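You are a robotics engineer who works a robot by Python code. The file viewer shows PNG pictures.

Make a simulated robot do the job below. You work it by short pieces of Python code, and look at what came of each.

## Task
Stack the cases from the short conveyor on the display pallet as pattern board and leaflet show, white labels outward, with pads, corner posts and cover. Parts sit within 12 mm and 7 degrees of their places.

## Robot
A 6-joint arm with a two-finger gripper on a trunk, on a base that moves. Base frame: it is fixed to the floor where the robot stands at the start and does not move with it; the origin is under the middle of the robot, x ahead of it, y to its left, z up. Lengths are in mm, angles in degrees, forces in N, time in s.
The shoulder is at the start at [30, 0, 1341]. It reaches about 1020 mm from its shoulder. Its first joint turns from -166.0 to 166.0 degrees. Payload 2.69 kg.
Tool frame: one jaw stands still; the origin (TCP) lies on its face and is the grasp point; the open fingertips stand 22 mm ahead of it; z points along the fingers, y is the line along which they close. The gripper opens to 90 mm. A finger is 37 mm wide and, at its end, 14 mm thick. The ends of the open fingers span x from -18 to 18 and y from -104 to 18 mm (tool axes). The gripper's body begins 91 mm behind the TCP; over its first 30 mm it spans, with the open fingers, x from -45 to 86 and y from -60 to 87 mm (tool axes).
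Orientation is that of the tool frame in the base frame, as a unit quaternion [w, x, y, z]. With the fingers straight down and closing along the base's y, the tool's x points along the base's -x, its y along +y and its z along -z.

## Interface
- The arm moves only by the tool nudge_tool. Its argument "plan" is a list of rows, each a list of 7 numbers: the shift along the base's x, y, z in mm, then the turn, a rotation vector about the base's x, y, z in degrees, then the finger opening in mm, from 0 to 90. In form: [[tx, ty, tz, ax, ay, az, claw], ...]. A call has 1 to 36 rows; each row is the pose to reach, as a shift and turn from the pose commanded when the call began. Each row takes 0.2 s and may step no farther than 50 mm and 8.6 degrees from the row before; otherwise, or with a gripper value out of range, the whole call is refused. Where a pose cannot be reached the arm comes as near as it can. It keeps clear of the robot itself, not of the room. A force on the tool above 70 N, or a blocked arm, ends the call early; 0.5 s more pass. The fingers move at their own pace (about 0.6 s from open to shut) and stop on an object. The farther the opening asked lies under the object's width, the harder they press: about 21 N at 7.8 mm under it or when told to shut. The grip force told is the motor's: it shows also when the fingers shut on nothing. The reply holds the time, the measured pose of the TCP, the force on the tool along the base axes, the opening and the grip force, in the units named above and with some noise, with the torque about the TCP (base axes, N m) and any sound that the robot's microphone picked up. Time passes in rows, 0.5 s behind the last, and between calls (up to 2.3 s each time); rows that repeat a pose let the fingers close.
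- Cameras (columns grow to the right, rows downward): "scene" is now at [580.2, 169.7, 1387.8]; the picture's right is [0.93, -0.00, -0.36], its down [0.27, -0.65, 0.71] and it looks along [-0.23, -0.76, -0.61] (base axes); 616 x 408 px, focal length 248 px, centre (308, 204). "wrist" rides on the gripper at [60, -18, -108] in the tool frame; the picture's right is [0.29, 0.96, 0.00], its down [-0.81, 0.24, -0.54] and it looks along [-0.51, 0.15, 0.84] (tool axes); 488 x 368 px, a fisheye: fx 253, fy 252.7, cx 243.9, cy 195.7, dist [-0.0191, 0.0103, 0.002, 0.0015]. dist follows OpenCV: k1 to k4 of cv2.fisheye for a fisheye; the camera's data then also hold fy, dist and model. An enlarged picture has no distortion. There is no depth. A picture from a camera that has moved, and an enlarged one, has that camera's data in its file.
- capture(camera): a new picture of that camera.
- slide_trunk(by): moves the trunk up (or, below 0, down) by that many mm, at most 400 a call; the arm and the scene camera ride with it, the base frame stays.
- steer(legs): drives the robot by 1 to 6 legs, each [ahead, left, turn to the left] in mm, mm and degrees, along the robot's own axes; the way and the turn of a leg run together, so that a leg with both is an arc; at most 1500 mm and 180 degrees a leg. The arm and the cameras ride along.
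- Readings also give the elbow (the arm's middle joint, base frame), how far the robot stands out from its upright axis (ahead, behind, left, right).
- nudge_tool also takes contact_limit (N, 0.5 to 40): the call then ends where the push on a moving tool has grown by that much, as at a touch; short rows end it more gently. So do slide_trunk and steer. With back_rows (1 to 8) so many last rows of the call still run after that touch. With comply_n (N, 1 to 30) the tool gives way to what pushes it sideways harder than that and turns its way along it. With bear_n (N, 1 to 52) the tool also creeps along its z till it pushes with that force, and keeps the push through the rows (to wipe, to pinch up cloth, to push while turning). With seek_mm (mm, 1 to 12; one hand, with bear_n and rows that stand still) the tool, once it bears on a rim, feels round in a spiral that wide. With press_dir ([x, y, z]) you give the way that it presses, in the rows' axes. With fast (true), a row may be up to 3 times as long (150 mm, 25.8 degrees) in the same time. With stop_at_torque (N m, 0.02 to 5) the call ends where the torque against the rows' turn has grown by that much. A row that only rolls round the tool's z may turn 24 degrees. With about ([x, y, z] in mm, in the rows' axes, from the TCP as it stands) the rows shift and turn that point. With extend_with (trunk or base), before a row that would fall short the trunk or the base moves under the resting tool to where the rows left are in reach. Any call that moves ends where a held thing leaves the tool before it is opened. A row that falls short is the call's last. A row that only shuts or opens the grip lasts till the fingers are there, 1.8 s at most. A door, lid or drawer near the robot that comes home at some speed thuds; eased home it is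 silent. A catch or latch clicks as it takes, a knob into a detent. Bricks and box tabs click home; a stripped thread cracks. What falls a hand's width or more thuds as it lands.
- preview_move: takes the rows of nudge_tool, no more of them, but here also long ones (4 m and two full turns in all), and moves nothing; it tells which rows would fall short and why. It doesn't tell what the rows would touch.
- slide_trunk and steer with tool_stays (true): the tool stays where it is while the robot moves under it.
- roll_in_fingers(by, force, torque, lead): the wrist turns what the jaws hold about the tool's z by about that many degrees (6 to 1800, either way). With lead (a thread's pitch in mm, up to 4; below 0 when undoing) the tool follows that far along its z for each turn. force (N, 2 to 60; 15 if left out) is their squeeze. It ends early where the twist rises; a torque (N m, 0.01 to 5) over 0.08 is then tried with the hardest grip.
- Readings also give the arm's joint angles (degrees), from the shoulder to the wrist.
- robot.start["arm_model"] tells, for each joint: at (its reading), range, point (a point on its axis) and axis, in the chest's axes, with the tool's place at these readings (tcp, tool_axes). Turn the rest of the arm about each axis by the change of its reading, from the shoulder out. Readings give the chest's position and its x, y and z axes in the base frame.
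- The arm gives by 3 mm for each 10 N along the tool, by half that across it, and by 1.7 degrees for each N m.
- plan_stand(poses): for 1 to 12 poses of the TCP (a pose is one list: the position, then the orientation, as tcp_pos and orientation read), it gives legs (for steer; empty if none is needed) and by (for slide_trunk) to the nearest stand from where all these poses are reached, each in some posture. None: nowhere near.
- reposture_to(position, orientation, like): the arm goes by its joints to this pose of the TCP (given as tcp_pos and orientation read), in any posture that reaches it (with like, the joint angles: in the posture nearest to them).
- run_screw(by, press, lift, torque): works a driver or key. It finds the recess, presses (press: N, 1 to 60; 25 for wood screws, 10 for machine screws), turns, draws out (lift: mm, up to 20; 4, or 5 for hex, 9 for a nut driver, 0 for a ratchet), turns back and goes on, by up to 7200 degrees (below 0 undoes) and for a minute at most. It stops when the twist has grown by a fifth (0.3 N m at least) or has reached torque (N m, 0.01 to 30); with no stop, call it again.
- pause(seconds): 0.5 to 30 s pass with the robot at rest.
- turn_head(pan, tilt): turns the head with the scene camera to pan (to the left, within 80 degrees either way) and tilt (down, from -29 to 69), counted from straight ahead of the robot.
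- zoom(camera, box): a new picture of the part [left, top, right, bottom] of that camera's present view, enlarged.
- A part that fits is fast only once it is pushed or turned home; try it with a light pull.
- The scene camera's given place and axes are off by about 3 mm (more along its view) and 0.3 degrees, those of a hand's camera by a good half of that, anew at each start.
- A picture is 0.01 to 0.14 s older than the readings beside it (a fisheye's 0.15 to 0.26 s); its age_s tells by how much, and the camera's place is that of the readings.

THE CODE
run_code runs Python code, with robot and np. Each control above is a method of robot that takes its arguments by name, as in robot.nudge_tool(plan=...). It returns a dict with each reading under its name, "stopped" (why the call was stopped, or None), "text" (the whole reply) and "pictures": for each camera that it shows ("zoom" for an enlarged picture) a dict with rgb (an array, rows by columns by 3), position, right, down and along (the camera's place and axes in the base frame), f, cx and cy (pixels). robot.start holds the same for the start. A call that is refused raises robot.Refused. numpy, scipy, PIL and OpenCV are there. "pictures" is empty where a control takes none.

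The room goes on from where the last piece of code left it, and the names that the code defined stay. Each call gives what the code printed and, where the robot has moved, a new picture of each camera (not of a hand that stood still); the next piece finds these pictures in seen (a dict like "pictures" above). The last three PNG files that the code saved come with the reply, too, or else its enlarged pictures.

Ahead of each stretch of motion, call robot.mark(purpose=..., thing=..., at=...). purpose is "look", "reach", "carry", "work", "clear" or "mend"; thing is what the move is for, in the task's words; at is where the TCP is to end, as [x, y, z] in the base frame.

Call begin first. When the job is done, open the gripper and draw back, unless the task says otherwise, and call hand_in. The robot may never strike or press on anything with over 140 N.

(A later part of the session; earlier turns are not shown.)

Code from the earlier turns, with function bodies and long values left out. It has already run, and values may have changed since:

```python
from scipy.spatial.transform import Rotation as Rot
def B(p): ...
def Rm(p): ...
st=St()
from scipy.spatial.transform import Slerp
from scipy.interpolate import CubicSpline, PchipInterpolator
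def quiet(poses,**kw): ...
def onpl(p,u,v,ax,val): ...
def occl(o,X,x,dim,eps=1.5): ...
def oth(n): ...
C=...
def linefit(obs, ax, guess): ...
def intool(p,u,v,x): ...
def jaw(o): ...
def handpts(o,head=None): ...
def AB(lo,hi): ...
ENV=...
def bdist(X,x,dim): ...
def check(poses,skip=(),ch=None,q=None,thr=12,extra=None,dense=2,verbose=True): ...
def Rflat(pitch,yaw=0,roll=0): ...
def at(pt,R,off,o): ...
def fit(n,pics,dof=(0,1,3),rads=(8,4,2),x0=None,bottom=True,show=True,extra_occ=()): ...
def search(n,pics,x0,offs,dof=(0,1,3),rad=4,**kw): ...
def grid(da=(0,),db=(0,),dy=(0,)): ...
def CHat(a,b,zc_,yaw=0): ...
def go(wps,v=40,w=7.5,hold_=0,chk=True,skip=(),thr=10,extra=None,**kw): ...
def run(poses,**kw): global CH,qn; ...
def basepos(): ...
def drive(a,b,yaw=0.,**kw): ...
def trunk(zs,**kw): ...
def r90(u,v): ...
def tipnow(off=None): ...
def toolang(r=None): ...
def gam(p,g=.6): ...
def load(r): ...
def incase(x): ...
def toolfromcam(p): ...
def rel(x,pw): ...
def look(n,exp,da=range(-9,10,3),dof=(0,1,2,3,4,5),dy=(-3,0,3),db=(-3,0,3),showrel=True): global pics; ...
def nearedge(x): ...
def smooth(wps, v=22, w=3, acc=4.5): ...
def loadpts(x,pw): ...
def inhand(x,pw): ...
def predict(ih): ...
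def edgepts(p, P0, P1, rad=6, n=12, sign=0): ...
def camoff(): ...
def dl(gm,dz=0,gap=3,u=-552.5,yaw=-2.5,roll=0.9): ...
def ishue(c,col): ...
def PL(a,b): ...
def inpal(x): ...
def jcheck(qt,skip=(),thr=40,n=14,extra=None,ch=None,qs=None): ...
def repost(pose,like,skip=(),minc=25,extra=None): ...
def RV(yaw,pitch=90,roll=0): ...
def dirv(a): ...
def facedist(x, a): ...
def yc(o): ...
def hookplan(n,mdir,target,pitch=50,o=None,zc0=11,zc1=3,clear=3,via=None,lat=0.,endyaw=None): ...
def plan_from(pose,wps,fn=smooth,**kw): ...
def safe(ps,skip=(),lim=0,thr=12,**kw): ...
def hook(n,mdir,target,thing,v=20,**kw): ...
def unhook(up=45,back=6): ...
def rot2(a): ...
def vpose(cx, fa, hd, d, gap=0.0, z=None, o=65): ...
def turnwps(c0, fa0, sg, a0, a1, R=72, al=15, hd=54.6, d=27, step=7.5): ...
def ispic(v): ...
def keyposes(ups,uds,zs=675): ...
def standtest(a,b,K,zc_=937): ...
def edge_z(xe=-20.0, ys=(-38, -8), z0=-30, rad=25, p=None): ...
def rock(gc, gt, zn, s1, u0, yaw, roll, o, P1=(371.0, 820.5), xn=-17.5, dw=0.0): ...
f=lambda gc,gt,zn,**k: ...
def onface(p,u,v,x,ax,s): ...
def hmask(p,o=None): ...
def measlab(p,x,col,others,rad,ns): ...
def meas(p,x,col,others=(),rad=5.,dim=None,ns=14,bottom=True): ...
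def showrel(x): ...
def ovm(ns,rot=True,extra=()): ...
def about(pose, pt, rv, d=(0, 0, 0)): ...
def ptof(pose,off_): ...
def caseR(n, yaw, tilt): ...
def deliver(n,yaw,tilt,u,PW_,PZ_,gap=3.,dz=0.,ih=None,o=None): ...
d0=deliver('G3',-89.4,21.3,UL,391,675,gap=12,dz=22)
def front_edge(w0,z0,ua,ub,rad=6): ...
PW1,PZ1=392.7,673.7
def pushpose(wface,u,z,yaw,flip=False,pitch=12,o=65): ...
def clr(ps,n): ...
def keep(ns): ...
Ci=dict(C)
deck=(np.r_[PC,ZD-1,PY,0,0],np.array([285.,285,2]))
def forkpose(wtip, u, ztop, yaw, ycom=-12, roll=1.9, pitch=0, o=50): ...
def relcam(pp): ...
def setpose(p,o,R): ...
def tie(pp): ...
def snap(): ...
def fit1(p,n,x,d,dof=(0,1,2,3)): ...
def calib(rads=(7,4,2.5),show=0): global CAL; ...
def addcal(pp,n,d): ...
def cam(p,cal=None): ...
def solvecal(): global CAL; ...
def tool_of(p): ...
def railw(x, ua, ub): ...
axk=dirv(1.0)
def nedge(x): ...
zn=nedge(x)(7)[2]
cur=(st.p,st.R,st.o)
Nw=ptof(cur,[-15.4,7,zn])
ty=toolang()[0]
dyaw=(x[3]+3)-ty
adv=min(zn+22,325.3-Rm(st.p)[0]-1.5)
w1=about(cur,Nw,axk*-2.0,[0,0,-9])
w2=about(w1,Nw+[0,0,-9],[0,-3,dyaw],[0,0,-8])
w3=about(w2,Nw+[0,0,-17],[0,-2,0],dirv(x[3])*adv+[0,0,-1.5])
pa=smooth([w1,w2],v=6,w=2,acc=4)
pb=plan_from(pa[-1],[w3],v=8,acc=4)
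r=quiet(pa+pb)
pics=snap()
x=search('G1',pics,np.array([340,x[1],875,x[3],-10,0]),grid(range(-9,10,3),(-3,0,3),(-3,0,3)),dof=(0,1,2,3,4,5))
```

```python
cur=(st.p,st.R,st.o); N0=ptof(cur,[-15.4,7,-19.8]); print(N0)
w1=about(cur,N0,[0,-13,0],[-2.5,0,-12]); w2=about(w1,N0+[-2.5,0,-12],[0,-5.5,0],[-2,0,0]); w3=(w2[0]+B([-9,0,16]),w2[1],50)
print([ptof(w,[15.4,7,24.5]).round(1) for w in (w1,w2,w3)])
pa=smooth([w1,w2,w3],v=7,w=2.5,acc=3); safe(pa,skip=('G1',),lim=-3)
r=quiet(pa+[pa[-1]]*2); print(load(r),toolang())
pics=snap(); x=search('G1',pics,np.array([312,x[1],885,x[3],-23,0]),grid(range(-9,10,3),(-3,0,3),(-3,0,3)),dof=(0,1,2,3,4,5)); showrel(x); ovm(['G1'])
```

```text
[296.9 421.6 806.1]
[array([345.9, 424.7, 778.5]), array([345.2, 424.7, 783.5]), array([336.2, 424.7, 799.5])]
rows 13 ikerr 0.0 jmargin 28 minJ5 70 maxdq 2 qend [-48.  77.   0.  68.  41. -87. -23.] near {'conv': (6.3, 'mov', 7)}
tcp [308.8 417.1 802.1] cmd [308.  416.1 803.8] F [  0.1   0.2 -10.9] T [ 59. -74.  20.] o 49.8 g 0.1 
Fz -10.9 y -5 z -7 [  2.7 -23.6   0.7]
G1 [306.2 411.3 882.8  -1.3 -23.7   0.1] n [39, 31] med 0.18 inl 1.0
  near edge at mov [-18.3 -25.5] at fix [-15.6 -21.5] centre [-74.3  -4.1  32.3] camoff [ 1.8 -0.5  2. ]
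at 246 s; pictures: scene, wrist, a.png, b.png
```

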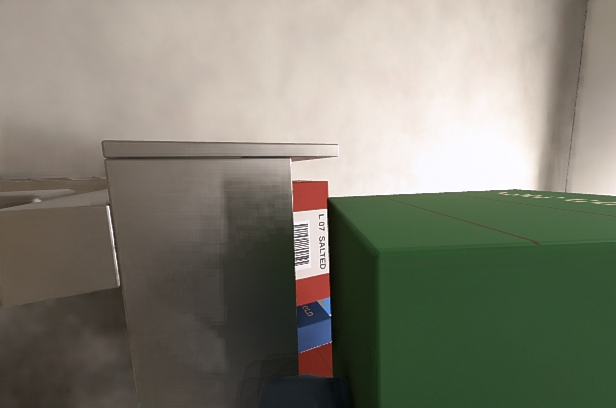

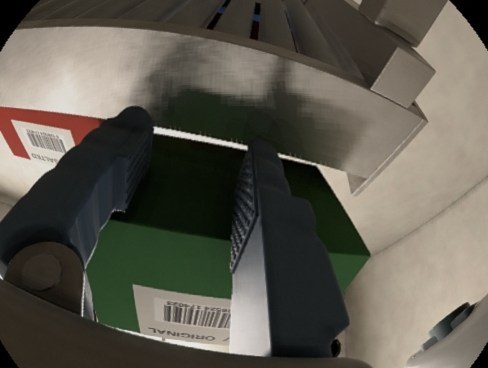

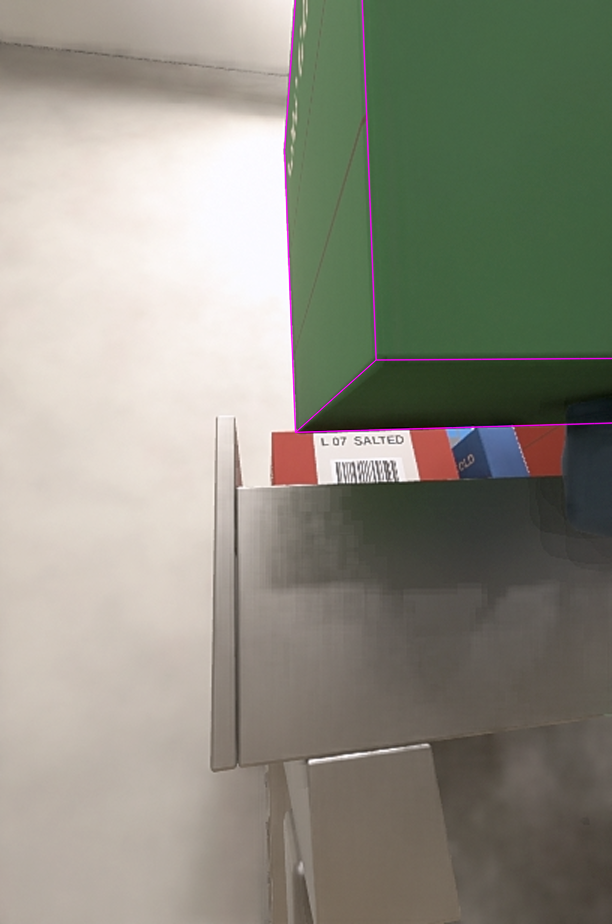

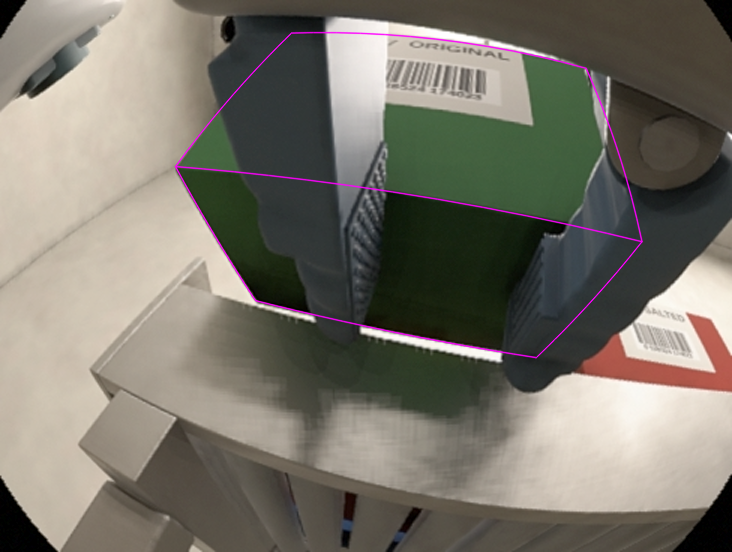

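```python
IH=inhand(C['G1'],pics[1]); LP=loadpts(C['G1'],pics[1]); OFF=np.array([2.3,1.5,3.5])
UF=-438.5
d0=deliver('G1',0.6,22,UF,PW1,PZ1+1,gap=12,dz=22)
p0=Rm(st.p); Rc_=Rot.from_rotvec(B([np.radians(4),0,0]))*d0[1]
wp=[(B(p0+[-16,-4,45]),Rc_,50),(B([285,340,915]),Rc_,50),(B([285,120,975]),Rc_,50),(B([290,-30,985]),Rc_,50),(B([295,-270,985]),Rc_,50),(B([310,-405,940]),Rc_,50),(B([330,Rm(d0[0])[1],820]),Rc_,50),d0]
pa=smooth(wp,v=36,w=2,acc=5)
check(pa,skip=('G1',),extra=LP,thr=30); print(len(pa))
```

```text
rows 42 ikerr 0.0 jmargin 19 minJ5 87 maxdq 7 qend [ 37.  90.   0.  64. -38. -92.  18.] near {'conv': (16.1, 'mov', 0), 'stopB': (24.3, 'load', 0), 'pallet': (5.8, 'mov', 41), 'roll': (28.3, 'mov', 0), 'R1': (15.4, 'load', 7), 'B1': (18.2, 'mov', 21)}
42
at 246 s; pictures: none, as the robot has not moved
```

```python
pa=smooth(wp,v=45,w=2,acc=6.5); print(len(pa)); assert len(pa)<=36
P_=np.array([st.p]+[p[0] for p in pa]); print(np.abs(np.linalg.norm(np.diff(P_,2,axis=0),axis=1)).round())
safe(pa,skip=('G1',),extra=LP,thr=15)
robot.mark(purpose='carry',thing='green case',at=list(map(float,pa[-1][0])))
r=quiet(pa); print(load(r),toolang())
pics=snap(); x=search('G1',pics,predict(IH),grid(range(-6,7,3),(-3,0,3),(-3,0,3)),dof=(0,1,2,3,4,5)); showrel(x); ovm(['G1','G3'],extra=[ENV['pallet']]); front_edge(393,674,-325,-500)
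```

```text
35
[ 3.  3.  4.  5.  7. 25. 12. 11.  4.  3.  3.  3.  2.  1.  1.  2.  1.  0.  0.  1.  1.  8.  9. 16. 22. 17.  4.  8.  6.  6.  6.  6.  6.  6.]
rows 35 ikerr 0.0 jmargin 19 minJ5 87 maxdq 8 qend [ 37.  90.   0.  64. -38. -92.  18.] near {'pallet': (5.8, 'mov', 34)}
Traceback (most recent call last):
  File "code143", line 5, in <module>
    r=quiet(pa); print(load(r),toolang())
  File "code32", line 8, in quiet
    with contextlib.redirect_stdout(io.StringIO()): r=run(poses,**kw)
                                                      ~~~^^^^^^^^^^^^
  File "code45", line 17, in run
    Rl=poses[-1][1]; r=_run(poses,**kw); CH=chest_of(r); qn=np.array(r['joint angles'],float); return r
                       ~~~~^^^^^^^^^^^^
  File "code18", line 49, in run
    ch=poses[i:i+36]; r=robot.nudge_tool(plan=rows_of(ch),**kw); st.r=r
                        ~~~~~~~~~~~~~~~~^^^^^^^^^^^^^^^^^^^^^^^
Refused: row 24 steps farther than a row can; nothing moved
at 246 s; pictures: scene, wrist
```

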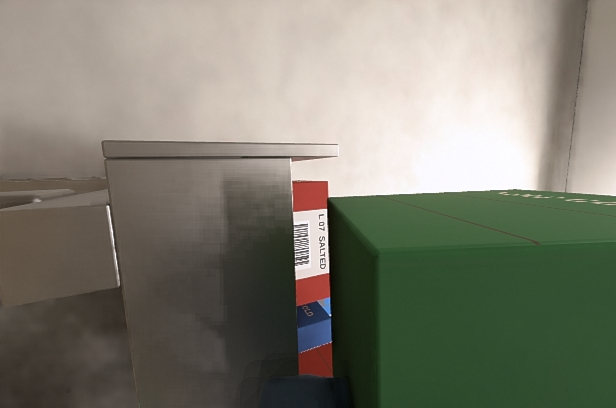

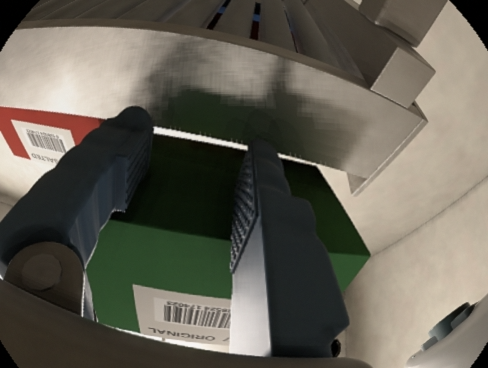

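```python
def glide(wps,v=46,w=6,acc=7,lat=12,start=None):
    p0,R0_,o0=start or (st.p,st.R,st.o)
    Ps=np.array([p0]+[x[0] for x in wps],float); Rs=Rot.concatenate([R0_]+[x[1] for x in wps]); Os=[o0]+[x[2] for x in wps]; k=v/w
    d=np.maximum(np.maximum(np.linalg.norm(np.diff(Ps,axis=0),axis=1),k*np.degrees((Rs[1:]*Rs[:-1].inv()).magnitude())),1e-3); s=np.r_[0,np.cumsum(d)]
    fp=PchipInterpolator(s,Ps); fr=Slerp(s,Rs); t=np.linspace(0,s[-1],600); P=fp(t); R=fr(t)
    ds=np.maximum(np.maximum(np.linalg.norm(np.diff(P,axis=0),axis=1),k*np.degrees((R[1:]*R[:-1].inv()).magnitude())),1e-6); S=np.r_[0,np.cumsum(ds)]
    T=np.diff(P,axis=0)/ds[:,None]; kap=np.r_[0,np.linalg.norm(np.diff(T,axis=0),axis=1)/ds[1:],0]
    m=max(1,int(15/ (S[-1]/600))); kap=np.convolve(kap,np.ones(m)/m,'same')[:600] if m<600 else np.full(600,kap.mean())
    V=np.minimum(v,np.sqrt(lat/np.maximum(kap,1e-9))); V[0]=V[-1]=0
    for i in range(1,600): V[i]=min(V[i],np.sqrt(V[i-1]**2+2*acc*ds[i-1]))
    for i in range(598,-1,-1): V[i]=min(V[i],np.sqrt(V[i+1]**2+2*acc*ds[i]))
    tt=np.r_[0,np.cumsum(2*ds/(V[1:]+V[:-1]))]; n=int(np.ceil(tt[-1])); ss=np.clip(np.interp(np.arange(1,n+1)/n*tt[-1],tt,t),0,s[-1])
    P_=fp(ss); R_=fr(ss); O_=np.interp(ss,s,Os); return [(P_[i],R_[i],float(O_[i])) for i in range(n)]
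wp=[(B(p0+[-16,-10,45]),Rc_,50),(B([285,330,905]),Rc_,50),(B([285,120,970]),Rc_,50),(B([290,-30,985]),Rc_,50),(B([295,-270,985]),Rc_,50),(B([310,-400,935]),Rc_,50),(B([330,Rm(d0[0])[1],820]),Rc_,50),d0]
pa=glide(wp,v=48,acc=8,lat=16); print(len(pa))
P_=np.array([st.p]+[p[0] for p in pa]); print(np.linalg.norm(np.diff(P_,axis=0),axis=1).max().round(1),np.abs(np.linalg.norm(np.diff(P_,2,axis=0),axis=1)).round())
assert len(pa)<=36
safe(pa,skip=('G1',),extra=LP,thr=15,lim=4)
robot.mark(purpose='carry',thing='green case',at=list(map(float,pa[-1][0])))
r=quiet(pa); print(load(r),toolang())
pics=snap(); x=search('G1',pics,predict(IH),grid(range(-6,7,3),(-3,0,3),(-3,0,3)),dof=(0,1,2,3,4,5)); showrel(x); ovm(['G1','G3'],extra=[ENV['pallet']]); front_edge(393,674,-325,-500)
```

```text
32
47.6 [ 8.  8. 10. 14. 11.  7.  3.  3.  3.  3.  2.  2.  3.  2.  1.  0.  1.  1.  7. 10. 11. 13. 12.  9.  7.  5.  8.  8.  8.  8.  8.]
rows 32 ikerr 0.0 jmargin 19 minJ5 87 maxdq 7 qend [ 37.  90.   0.  64. -38. -92.  18.] near {'pallet': (5.8, 'mov', 31), 'R1': (14.9, 'load', 4)}
tcp [ 351.8 -433.8  664.7] cmd [ 353.3 -431.8  666.3] F [  0.3  -0.6 -11.5] T [ 61. -16. -30.] o 50.1 g 0.3 
Fz -11.5 y -5 z -1 [  4.2 -22.1   1.1]
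G1 [ 352.2 -441.8  745.6   -1.2  -22.     0.9] n [45, 40] med 0.14 inl 1.0
  near edge at mov [-18.3 -27.9] at fix [-15.6 -22.1] centre [-74.3  -5.4  31.4] camoff [2.8 3.2 1.2]
edge [394.5 676.9] [7, 9] 0.18
at 253 s; pictures: scene, wrist, a.png, b.png
```

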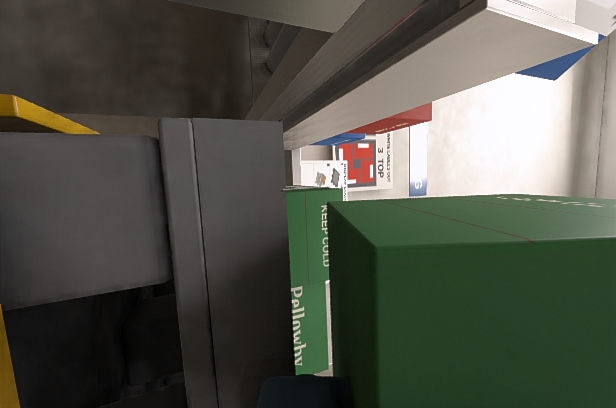

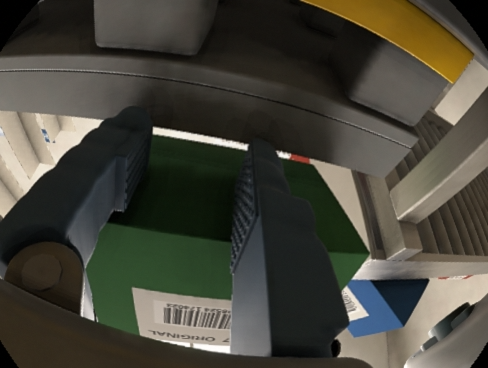

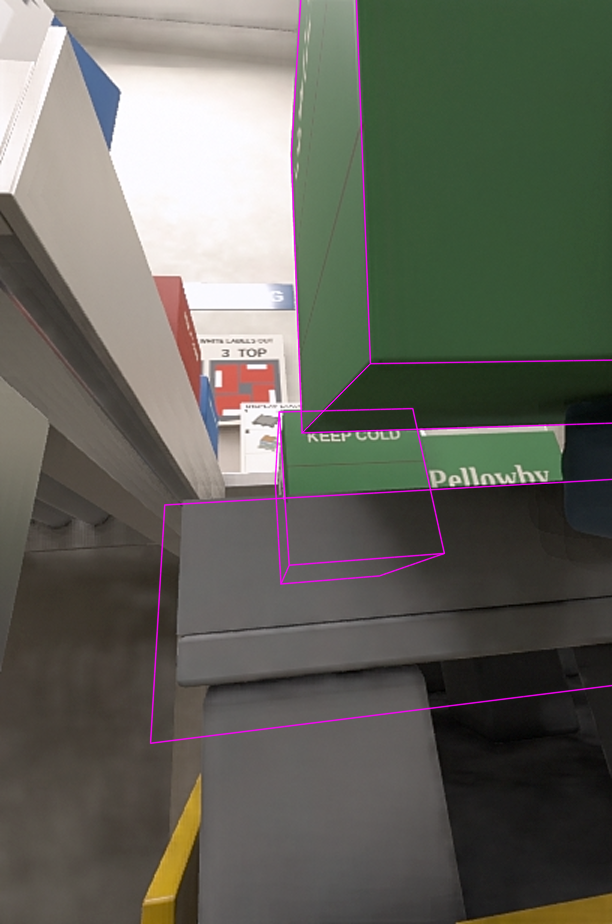

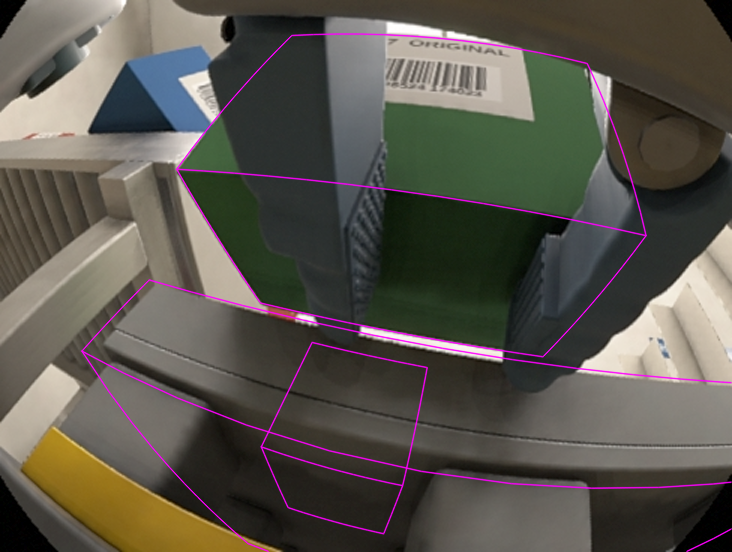

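```python
IH=inhand(C['G1'],pics[1]); OFF=np.array([2.8,3.2,1.2])
wp=[deliver('G1',-1.2,g,-441.8,393.2,676.5,gap=gp,dz=dz) for g,gp,dz in [(21,4,6),(17,3,-0.5),(12,3,-2),(6,3,-2),(0,3,-2),(0,3,-7)]]
print([Rm(w[0]).round(1) for w in wp])
pa=smooth(wp,v=8,w=2.5,acc=3)
safe(pa,skip=('G1',),lim=-5)
robot.mark(purpose='carry',thing='green case',at=list(map(float,pa[-1][0])))
r=quiet(pa+[pa[-1]]); print(load(r),toolang())
pics=snap(); x=search('G1',pics,np.array([397,-442,734,-1.2,0,0.]),grid(range(-9,10,3),(-3,0,3),(-3,0,3)),dof=(0,1,2,3,4,5)); showrel(x); ovm(['G1'],extra=[ENV['pallet']])
```

```text
[array([ 362.7, -432.9,  653.9]), array([ 364.2, -432.8,  650.9]), array([ 365. , -432.7,  652.9]), array([ 366.2, -432.5,  656.6]), array([ 367.8, -432.3,  659.9]), array([ 367.8, -432.3,  654.9])]
rows 14 ikerr 0.0 jmargin 23 minJ5 72 maxdq 2 qend [ 37.  79.   0.  76. -44. -72.  19.] near {'pallet': (-3.9, 'mov', 4)}
tcp [ 367.4 -435.1  656.3] cmd [ 367.8 -432.3  654.9] F [-1.7 -1.1 -0.4] T [ 15. -69.  10.] o 49.9 g 0.0 
Fz -0.4 y 0 z 0 [ 4.1 -0.2  2.2]
G1 [ 389.  -442.1  733.7   -0.3   -3.2    0.3] n [27, 19] med 0.18 inl 0.96
  near edge at mov [-18.6 -31.7] at fix [-16.3 -27. ] centre [-77.8  -5.4  23.5] camoff [ 2.5  2.9 -1.3]
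at 256 s; pictures: scene, wrist, a.png, b.png
```

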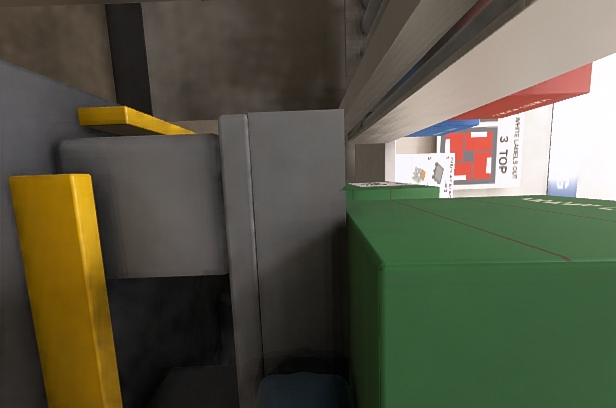

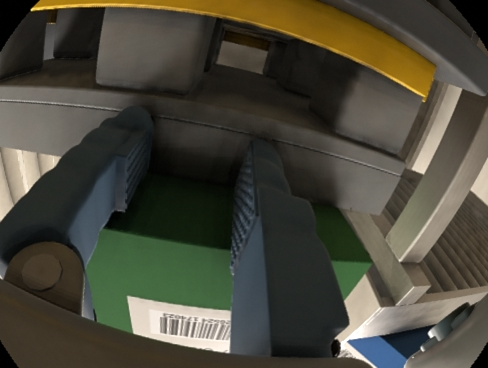

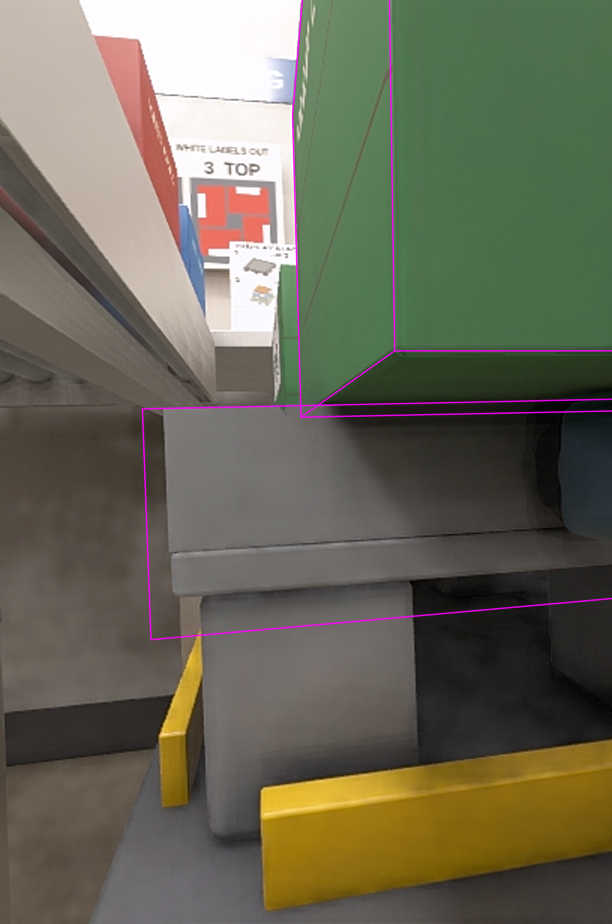

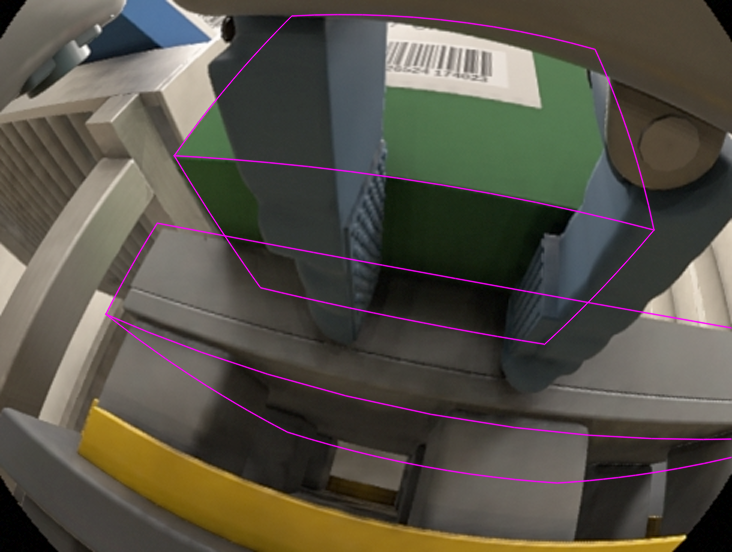

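```python
cur=(st.p,st.R,st.o); axp=dirv(0.6)
w2=(cur[0]-B(axp*20),cur[1],50); w3=(w2[0]+B([0,0,10.5]),cur[1],50); w4=(w3[0]+B(axp*19.5),cur[1],50)
pa=smooth([w2],v=9,acc=4); pb=plan_from(pa[-1],[w3],v=7,acc=5); pc=plan_from(pb[-1],[w4],v=7,acc=3)
robot.mark(purpose='work',thing='walk the green case onto the pallet',at=list(map(float,w4[0])))
r=quiet(pa+pb+[pb[-1]]+pc); print(load(r),toolang())
pics=snap(); x=search('G1',pics,np.array([412,-442,737,-0.3,3,0.]),grid(range(-12,10,3),(-3,0,3),(-3,0,3)),dof=(0,1,2,3,4,5)); showrel(x)
```

```text
tcp [ 367.8 -434.   664.6] cmd [ 367.3 -432.3  665.4] F [ 0.7  0.9 -7.1] T [  84.  148. -100.] o 49.9 g 0.1 
Fz -7.1 y -12 z 21 [3.8 0.2 2.4]
G1 [ 415.2 -441.2  739.4   -0.1    1.8   -0. ] n [54, 26] med 0.29 inl 0.95
  near edge at mov [-21. -11.] at fix [-18.2  -6.6] centre [-75.6  -7.9  48.5] camoff [1.4 1.  1. ]
at 259 s; pictures: scene, wrist
```

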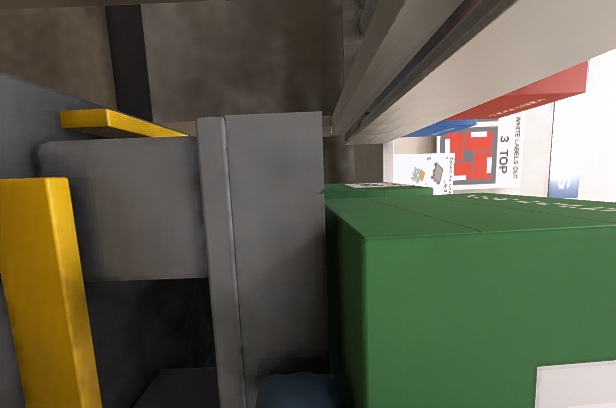

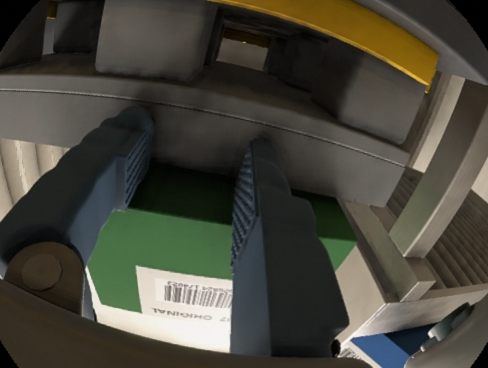

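```python
C['G1']=np.array([413.4,-441.2,733,-0.1,0,0.]); OFF=np.array([2.,2.,0.])
cur=(st.p,st.R,st.o)
w1=(cur[0]+B([-1,0,-10]),cur[1],50); w2=(cur[0]+B([-42,0,-10]),cur[1],55)
pa=smooth([w1],v=8,acc=5); pb=glide([w2,pushpose(345,-441,690,0,pitch=0),pushpose(351,-441,704,0,pitch=0)],v=25,acc=9,start=pa[-1])
pc=glide([pushpose(360,-441,704,0.2,pitch=0),pushpose(416,-440,704,0.6,pitch=0)],v=18,acc=5,start=pb[-1])
print(clr(pa+pb,'G1'),clr(pa+pb+pc,'pallet'))
safe(pa+pb+pc,skip=('G1','pallet'),thr=30)
robot.mark(purpose='clear',thing='green case',at=list(map(float,pb[-1][0]))); r=quiet(pa+pb)
robot.mark(purpose='work',thing='push the green case to its place',at=list(map(float,pc[-1][0]))); r=quiet(pc)
pics=snap(); x=search('G1',pics,np.array([470,-440,733,0.6,0,0]),grid(range(-6,7,3),(-3,0,3),(-3,0,3)),dof=(0,1,2,3)); sv=C['G3'].copy(); x2=fit('G3',pics,dof=(0,1,2),rads=(5,3,2)); C['G3']=sv; print(inpal(x),inpal(x2),camoff()); ovm(['G1','G3'],extra=[deck])
```

```text
[-7, -1, 1, 1, 1, 2, 12, 14, 15, 13, 9, 7] [0, 1, 1, 4, 15, 32, 43, 46, 47, 45, 41, 40, 38, 32, 23, 13, 11, 11, 11, 11]
rows 20 ikerr 0.0 jmargin 38 minJ5 69 maxdq 3 qend [ 34.  73.   0.  79. -45. -69.  19.] near {}
tcp [ 327.6 -405.7  703.4] cmd [ 328.  -405.7  704. ] F [-0.4  0.1 -0.2] T [-11.  19.  10.] o 64.7 g 0.1 
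tcp [ 391.2 -407.   704.8] cmd [ 392.7 -405.   704. ] F [-3.1  1.4  0.8] T [-30. -64. -30.] o 64.7 g 0.1 
G1 [ 469.8 -441.3  734.5    0.3    0.     0. ] n [68, 18] med 0.19 inl 0.92
G3 [ 632.1 -413.7  734.   -89.3    0.     0. ] n [51] med 0.1 inl 1.0
[-99.7  55.7  -0.3] [63.  81.6  0.1] [ 2.8  1.3 -2.2]
at 264 s; pictures: scene, wrist, a.png, b.png
```

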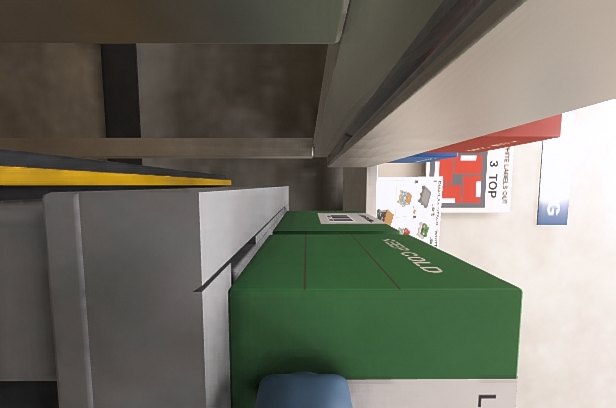

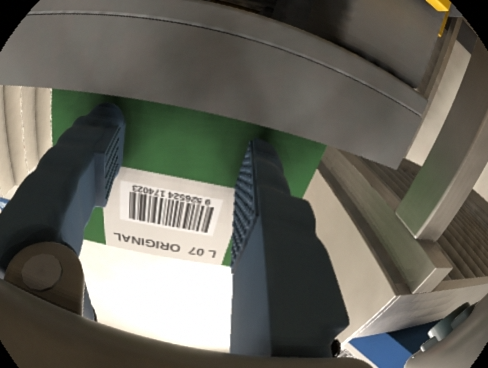

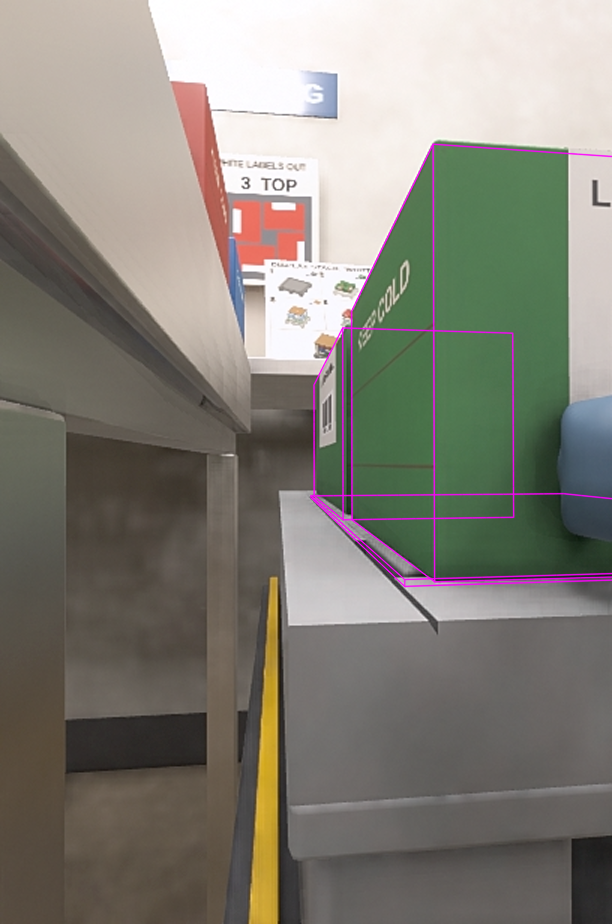

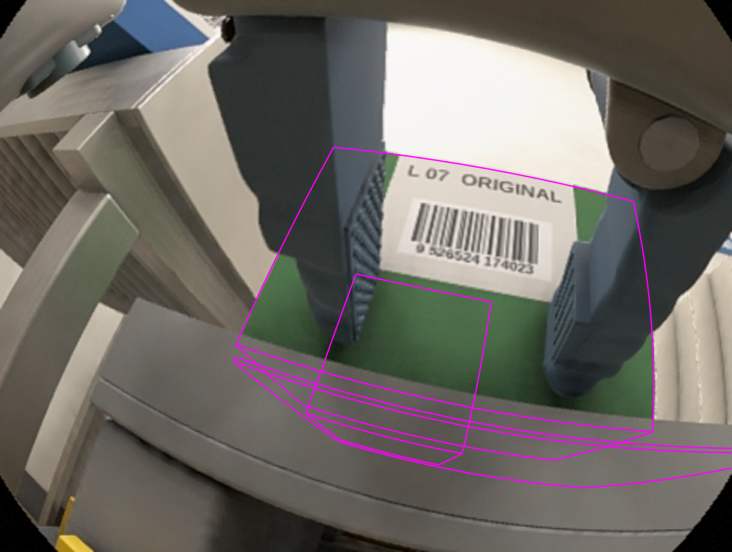

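```python
for uv in [(199.5,195),(201.5,290),(205,380)]: print(onpl(pics[0],*uv,2,676.2))
pc=smooth([(st.p+B([15.3,0.8,0]),st.R,st.o)],v=6,acc=3)
r=quiet(pc)
pb=glide([(st.p+B([-30,0,6]),st.R,st.o),(st.p+B([-110,-40,90]),Rflat(25,6.5),st.o)],v=35,acc=10)
safe(pb,skip=('G1',),thr=30)
robot.mark(purpose='clear',thing='green case',at=list(map(float,pb[-1][0]))); r=quiet(pb)
pics=snap(); x=search('G1',pics,np.array([485,-440,733,0.6,0,0]),grid(range(-6,7,3),(-3,0,3),(-3,0,3)),dof=(0,1,2,3)); print(inpal(x),camoff()); keep(['G1','G2','G3']); ovm(['G1','G3','G2'],extra=[deck])
```

```text
[ 392.  -321.   676.2]
[ 391.1 -349.3  676.2]
[ 391.5 -378.1  676.2]
tcp [ 407.4 -404.8  704.3] cmd [ 408.  -404.2  704. ] F [-5.2  0.4  3.1] T [ -36.   -0. -140.] o 64.7 g 0.0 
rows 9 ikerr 0.0 jmargin 44 minJ5 46 maxdq 6 qend [ 41.  48.   0.  97. -70. -46.  36.] near {'conv': (23.0, 'head', 0), 'stopA': (24.0, 'head', 0), 'pallet': (11.3, 'fix', 0)}
tcp [ 300.1 -444.1  794.2] cmd [ 298.  -444.2  794. ] F [0.4 0.4 0.6] T [36. 36. 30.] o 64.7 g 0.1 
G1 [ 485.2 -441.3  733.6    0.1    0.     0. ] n [72, 51] med 0.2 inl 0.85
[-84.2  55.6  -0.5] [ 0.3  0.6 -0.2]
at 268 s; pictures: scene, wrist, a.png, b.png
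```

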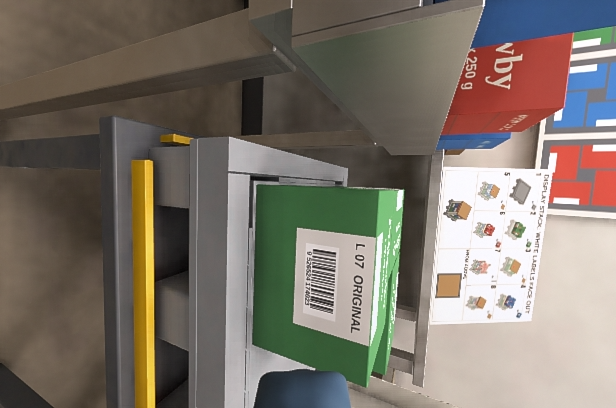

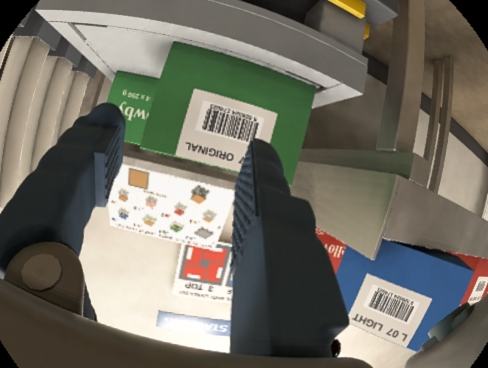

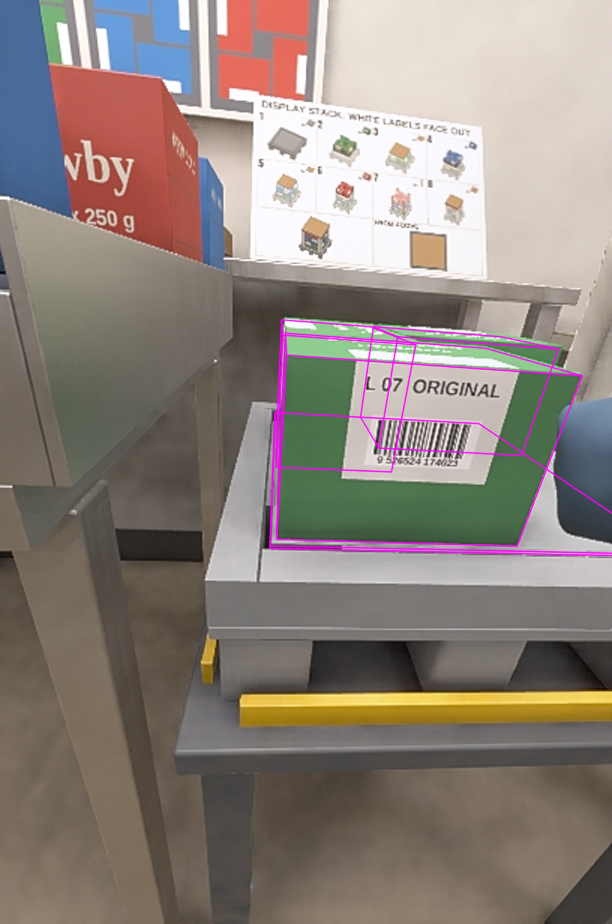

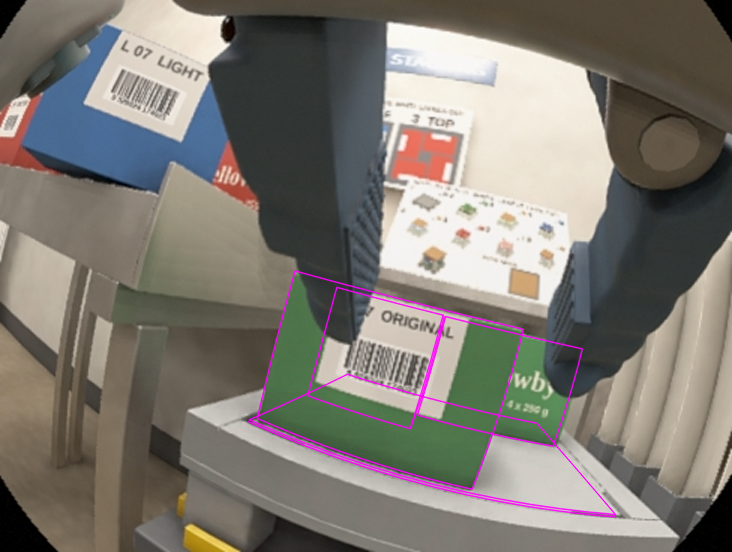

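```python
C['G1'][2]=C['G2'][2]=C['G3'][2]=733.
OFF=np.array([1.5,1.,0.5])
def lowpose(cx,fa,hd,d=0.,gap=0.,z=864.,o=65,tilt=8):
    # fingertips low on the face whose outward heading is fa, hand leaning away from the case; z = height of the contact
    e=np.array([cx[0],cx[1],z])+dirv(fa)*(hd+gap)+dirv(fa+90)*d
    return at(e+OFF,Rflat(90+tilt,fa+1.1),np.array([16.7,yc(o),17.]),o)
def lift(pose,dz,back=0.):
    x_=pose[1].apply([-1,0,0]); x_[2]=0; return (pose[0]+[0,0,dz]+x_/np.linalg.norm(x_)*back,pose[1],pose[2])
hd,fa=facedist(C['R1'],-90); print(hd,fa,C['R1'])
s0=lowpose(C['R1'],fa,hd,gap=10); top=lift(s0,125,15)
bp=basepos(); SB=np.array([75.,130.]); d_=B(np.r_[SB-bp[:2],0])
robot.mark(purpose='reach',thing='red case that blocks the lane',at=list(map(float,top[0])))
r=repost((top[0]-d_,top[1],65),np.array([0,10,0,120,0,50,70.]))
r=drive(*SB)
pics=snap()
for n in ['R1','B2','R3','R2','B1','G4']: fit(n,pics,rads=(6,3,2))
print(camoff()); ovm(list(C),rot=False)
```

```text
82.3 -87.74285057936652 [436.  216.2 876.7   2.3   0.    0. ]
repost to [ 10.  -3.   0. 115.   8.  70.  73.] {}
tcp [  24.6 -123.  1004.7] [10.5, -3.5, 0.0, 115.5, 8.2, 70.0, 72.9] 
base [ 75.7 133.4   0. ] tcp [ 478.3   97.2 1003.9] F [-1.4  0.2  0.5] 
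R1 [435.2 219.8 876.7   2.4   0.    0. ] n [92, 6] med 0.14 inl 1.0
B2 [590.7 220.  876.7   3.1   0.    0. ] n [48, 68] med 0.6 inl 0.92
R3 [751.8  37.5 876.7   0.4   0.    0. ] n [9, 22] med 0.29 inl 0.79
R2 [ 594.7 -189.9  876.7  180.2    0.     0. ] n [16, 14] med 0.24 inl 0.94
B1 [ 377.8 -175.8  876.7   52.2    0.     0. ] n [11, 25] med 0.23 inl 1.0
G4 [746.2 220.3 876.7  -0.1   0.    0. ] n [2, 14] med 0.08 inl 1.0
[ 0.3  0.6 -0.4]
at 275 s; pictures: scene, wrist, a.png, b.png
```

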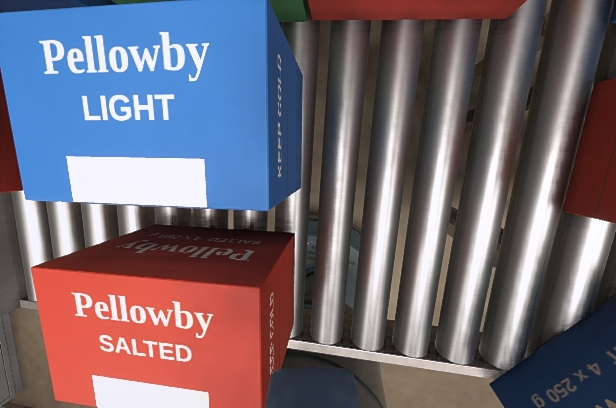

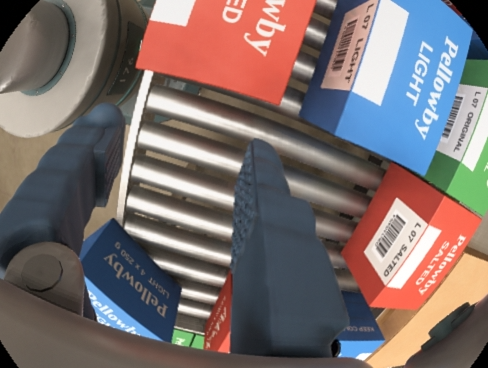

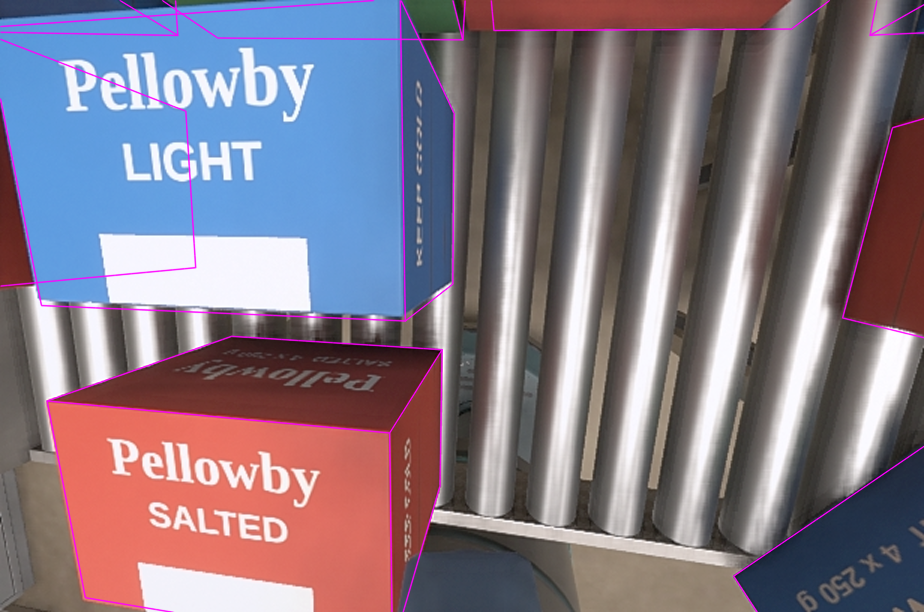

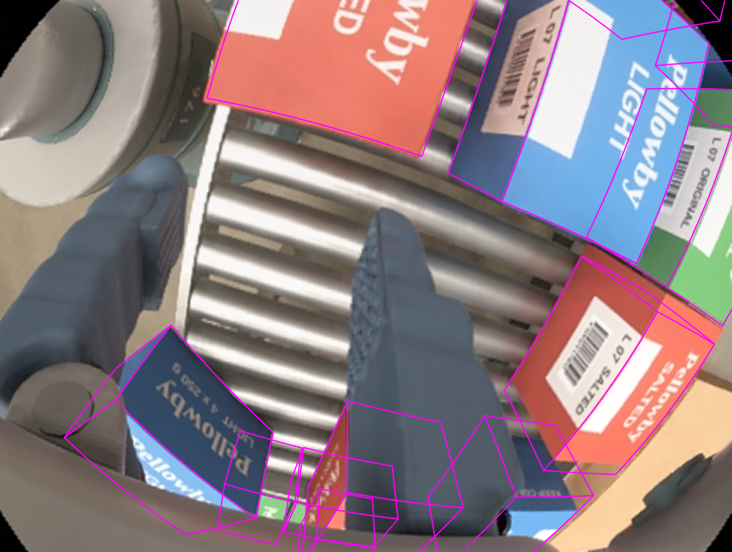

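```python
for n in ['R3','G4','B2']: C[n]=Ci[n].copy()
C['R2']=np.array([595.5,-191.5,876.7,179.8,0,0]); C['B1']=np.array([378.7,-175.3,876.7,52.2,0,0])
def refit(ns,nmin=45):
    for n in ns:
        old=C[n].copy(); x=fit(n,pics,rads=(6,3,2),show=False); k=sum(len(meas(p,x,n[0],oth(n),2)) for p in pics)
        if k<nmin: C[n]=old
        else: print(n,x[[0,1,3]],k,end=' | ')
    print()
def lookc(n,exp,da=12,db=12,dy=6):
    global pics
    pics=snap(); x0=np.array([exp[0],exp[1],876.7,exp[2],0,0])
    return search(n,pics,x0,grid(range(-da,da+1,4),range(-db,db+1,4),range(-dy,dy+1,3)),dof=(0,1,3))
x=C['R1']; hd,fa=facedist(x,-90); s0=lowpose(x,fa,hd,gap=8)
pa=glide([lift(s0,70,8),s0],v=35,acc=12)
pm=glide([lowpose(x[:2]+dirv(fa)[:2]*-6,fa,hd),lowpose([462,419],-90,hd)],v=22,acc=6,start=pa[-1])
safe(pa,thr=15); safe(pa+pm,skip=('R1',),thr=15)
robot.mark(purpose='reach',thing='red case that blocks the lane',at=list(map(float,pa[-1][0]))); r=quiet(pa); assert np.linalg.norm(r['force'])<4
robot.mark(purpose='work',thing='slide the red case aside',at=list(map(float,pm[-1][0]))); r=quiet(pm)
x=lookc('R1',[462,418,0]); refit(['B2','R4']); ovm(list(C),rot=False)
```

```text
rows 7 ikerr 0.0 jmargin 19 minJ5 50 maxdq 5 qend [  8.   5.   0. 128.  10.  50.  72.] near {'R1': (4.0, 'fix', 6), 'B2': (9.5, 'head', 6)}
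rows 21 ikerr 0.0 jmargin 18 minJ5 47 maxdq 5 qend [-21.  10.   0. 121.  10.  47. 103.] near {'R4': (9.5, 'head', 17), 'B2': (-3.0, 'head', 12)}
Traceback (most recent call last):
  File "code150", line 16, in <module>
    safe(pa,thr=15); safe(pa+pm,skip=('R1',),thr=15)
                     ~~~~^^^^^^^^^^^^^^^^^^^^^^^^^^^
  File "code81", line 21, in safe
    if c['err']>1 or c['jm']<1.5 or c['j5']<10 or c['dq']>25 or bad: raise RuntimeError('path check failed')
                                                                     ^^^^^^^^^^^^^^^^^^^^^^^^^^^^^^^^^^^^^^^
RuntimeError: path check failed
at 275 s; pictures: none, as the robot has not moved
```

```python
ZL=876.
s0=lowpose(x,fa,hd,gap=8,z=ZL)
pa=glide([lift(s0,70,8),s0],v=35,acc=12)
pm=glide([lowpose(x[:2]+dirv(fa)[:2]*-6,fa,hd,z=ZL),lowpose([462,419],-90,hd,z=ZL)],v=22,acc=6,start=pa[-1])
safe(pa,thr=15); safe(pa+pm,skip=('R1',),thr=15,lim=5)
robot.mark(purpose='reach',thing='red case that blocks the lane',at=list(map(float,pa[-1][0]))); r=quiet(pa); assert np.linalg.norm(r['force'])<4
robot.mark(purpose='work',thing='slide the red case aside',at=list(map(float,pm[-1][0]))); r=quiet(pm)
x=lookc('R1',[462,418,0]); refit(['B2','R4']); ovm(list(C),rot=False)
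```

```text
rows 7 ikerr 0.0 jmargin 20 minJ5 52 maxdq 5 qend [  8.   3.   0. 127.  10.  52.  72.] near {'R1': (4.0, 'fix', 6)}
rows 21 ikerr 0.0 jmargin 19 minJ5 49 maxdq 5 qend [-21.   9.   0. 120.  10.  49. 104.] near {'B2': (9.0, 'head', 12)}
tcp [475.  115.9 889.2] cmd [474.2 113.6 891. ] F [0.6 0.2 0.7] T [0. 0. 0.] o 64.7 g 0.0 
tcp [496.8 319.2 892. ] cmd [496.6 319.4 891. ] F [-0.9 -4.1  0.9] T [-30. -28. 140.] o 65.4 g 1.2 
R1 [456.9 418.4 876.7   1.2   0.    0. ] n [15] med 0.04 inl 0.89
at 280 s; pictures: scene, wrist, a.png, b.png
```

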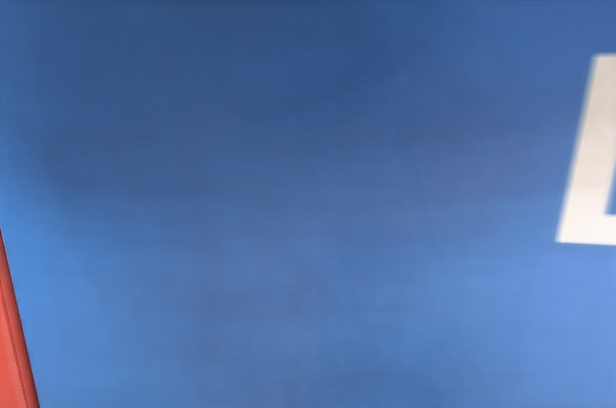

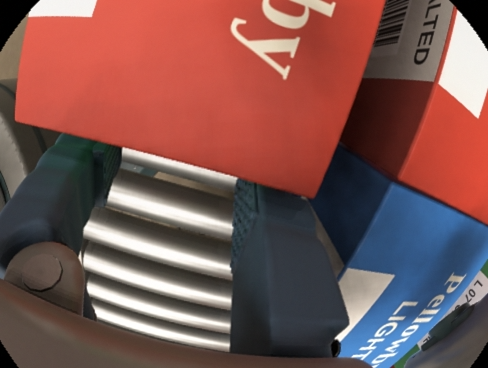

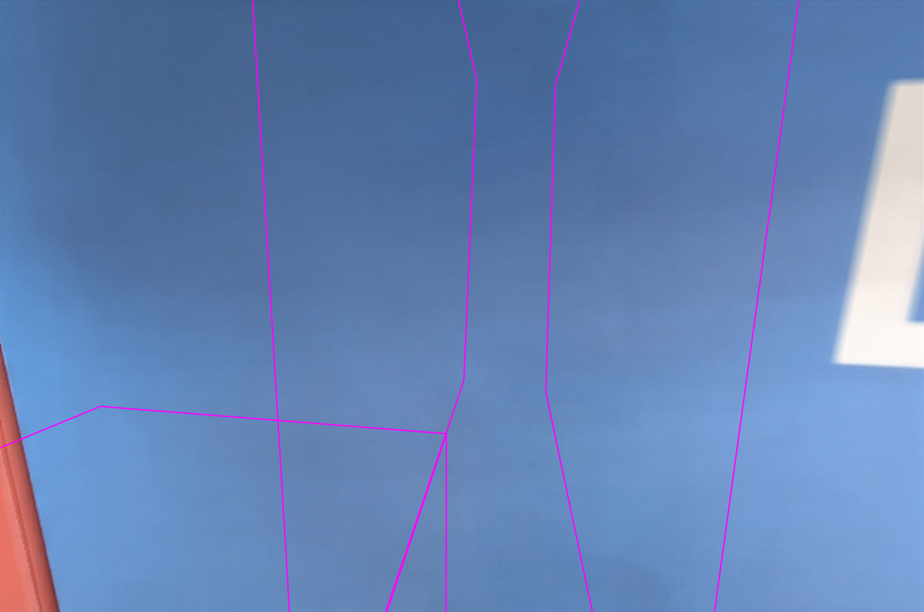

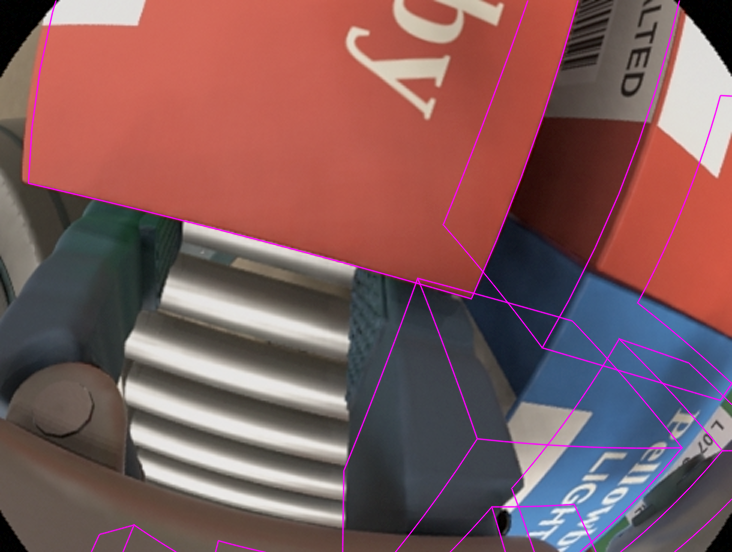

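```python
def hook2(n,mdir,target,thing,via,v=24,zc0=7,clear=4.5,**kw):
    app,mv=hookplan(n,mdir,np.array(target)+OFF[:2],via=via,zc0=zc0,clear=clear+1,**kw)
    pa=glide(app,v=42,w=7.5,acc=13,lat=22); pm=glide(mv,v=v,w=4,acc=6,start=pa[-1])
    safe(pa,skip=(n,),thr=8); safe(pa+pm,skip=(n,),verbose=False)
    robot.mark(purpose='reach',thing=thing,at=list(map(float,pa[-1][0]))); r=quiet(pa)
    if r['stopped'] or np.linalg.norm(r['force'])>7: raise RuntimeError('touch on the way in')
    robot.mark(purpose='work',thing='slide the '+thing,at=list(map(float,pm[-1][0]))); return quiet(pm)
print(C['B2'])
cur=(st.p,st.R,st.o)
r=hook2('B2',180,[408,226],'blue case that blocks the lane',via=[lift(cur,25,8),lift(cur,95,12)])
x=lookc('B2',[408,226,1]); refit(['G4','R4','R1','R3','B4']); ovm(list(C),rot=True)
```

```text
[593.1 218.9 876.7   2.5   0.    0. ]
rows 26 ikerr 0.0 jmargin 27 minJ5 14 maxdq 6 qend [-15.   8.   0. 120. -29.  14.  37.] near {'R1': (-2.5, 'fix', 0)}
Traceback (most recent call last):
  File "code152", line 10, in <module>
    r=hook2('B2',180,[408,226],'blue case that blocks the lane',via=[lift(cur,25,8),lift(cur,95,12)])
  File "code152", line 4, in hook2
    safe(pa,skip=(n,),thr=8); safe(pa+pm,skip=(n,),verbose=False)
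    ~~~~^^^^^^^^^^^^^^^^^^^^
  File "code81", line 21, in safe
    if c['err']>1 or c['jm']<1.5 or c['j5']<10 or c['dq']>25 or bad: raise RuntimeError('path check failed')
                                                                     ^^^^^^^^^^^^^^^^^^^^^^^^^^^^^^^^^^^^^^^
RuntimeError: path check failed
at 280 s; pictures: none, as the robot has not moved
```

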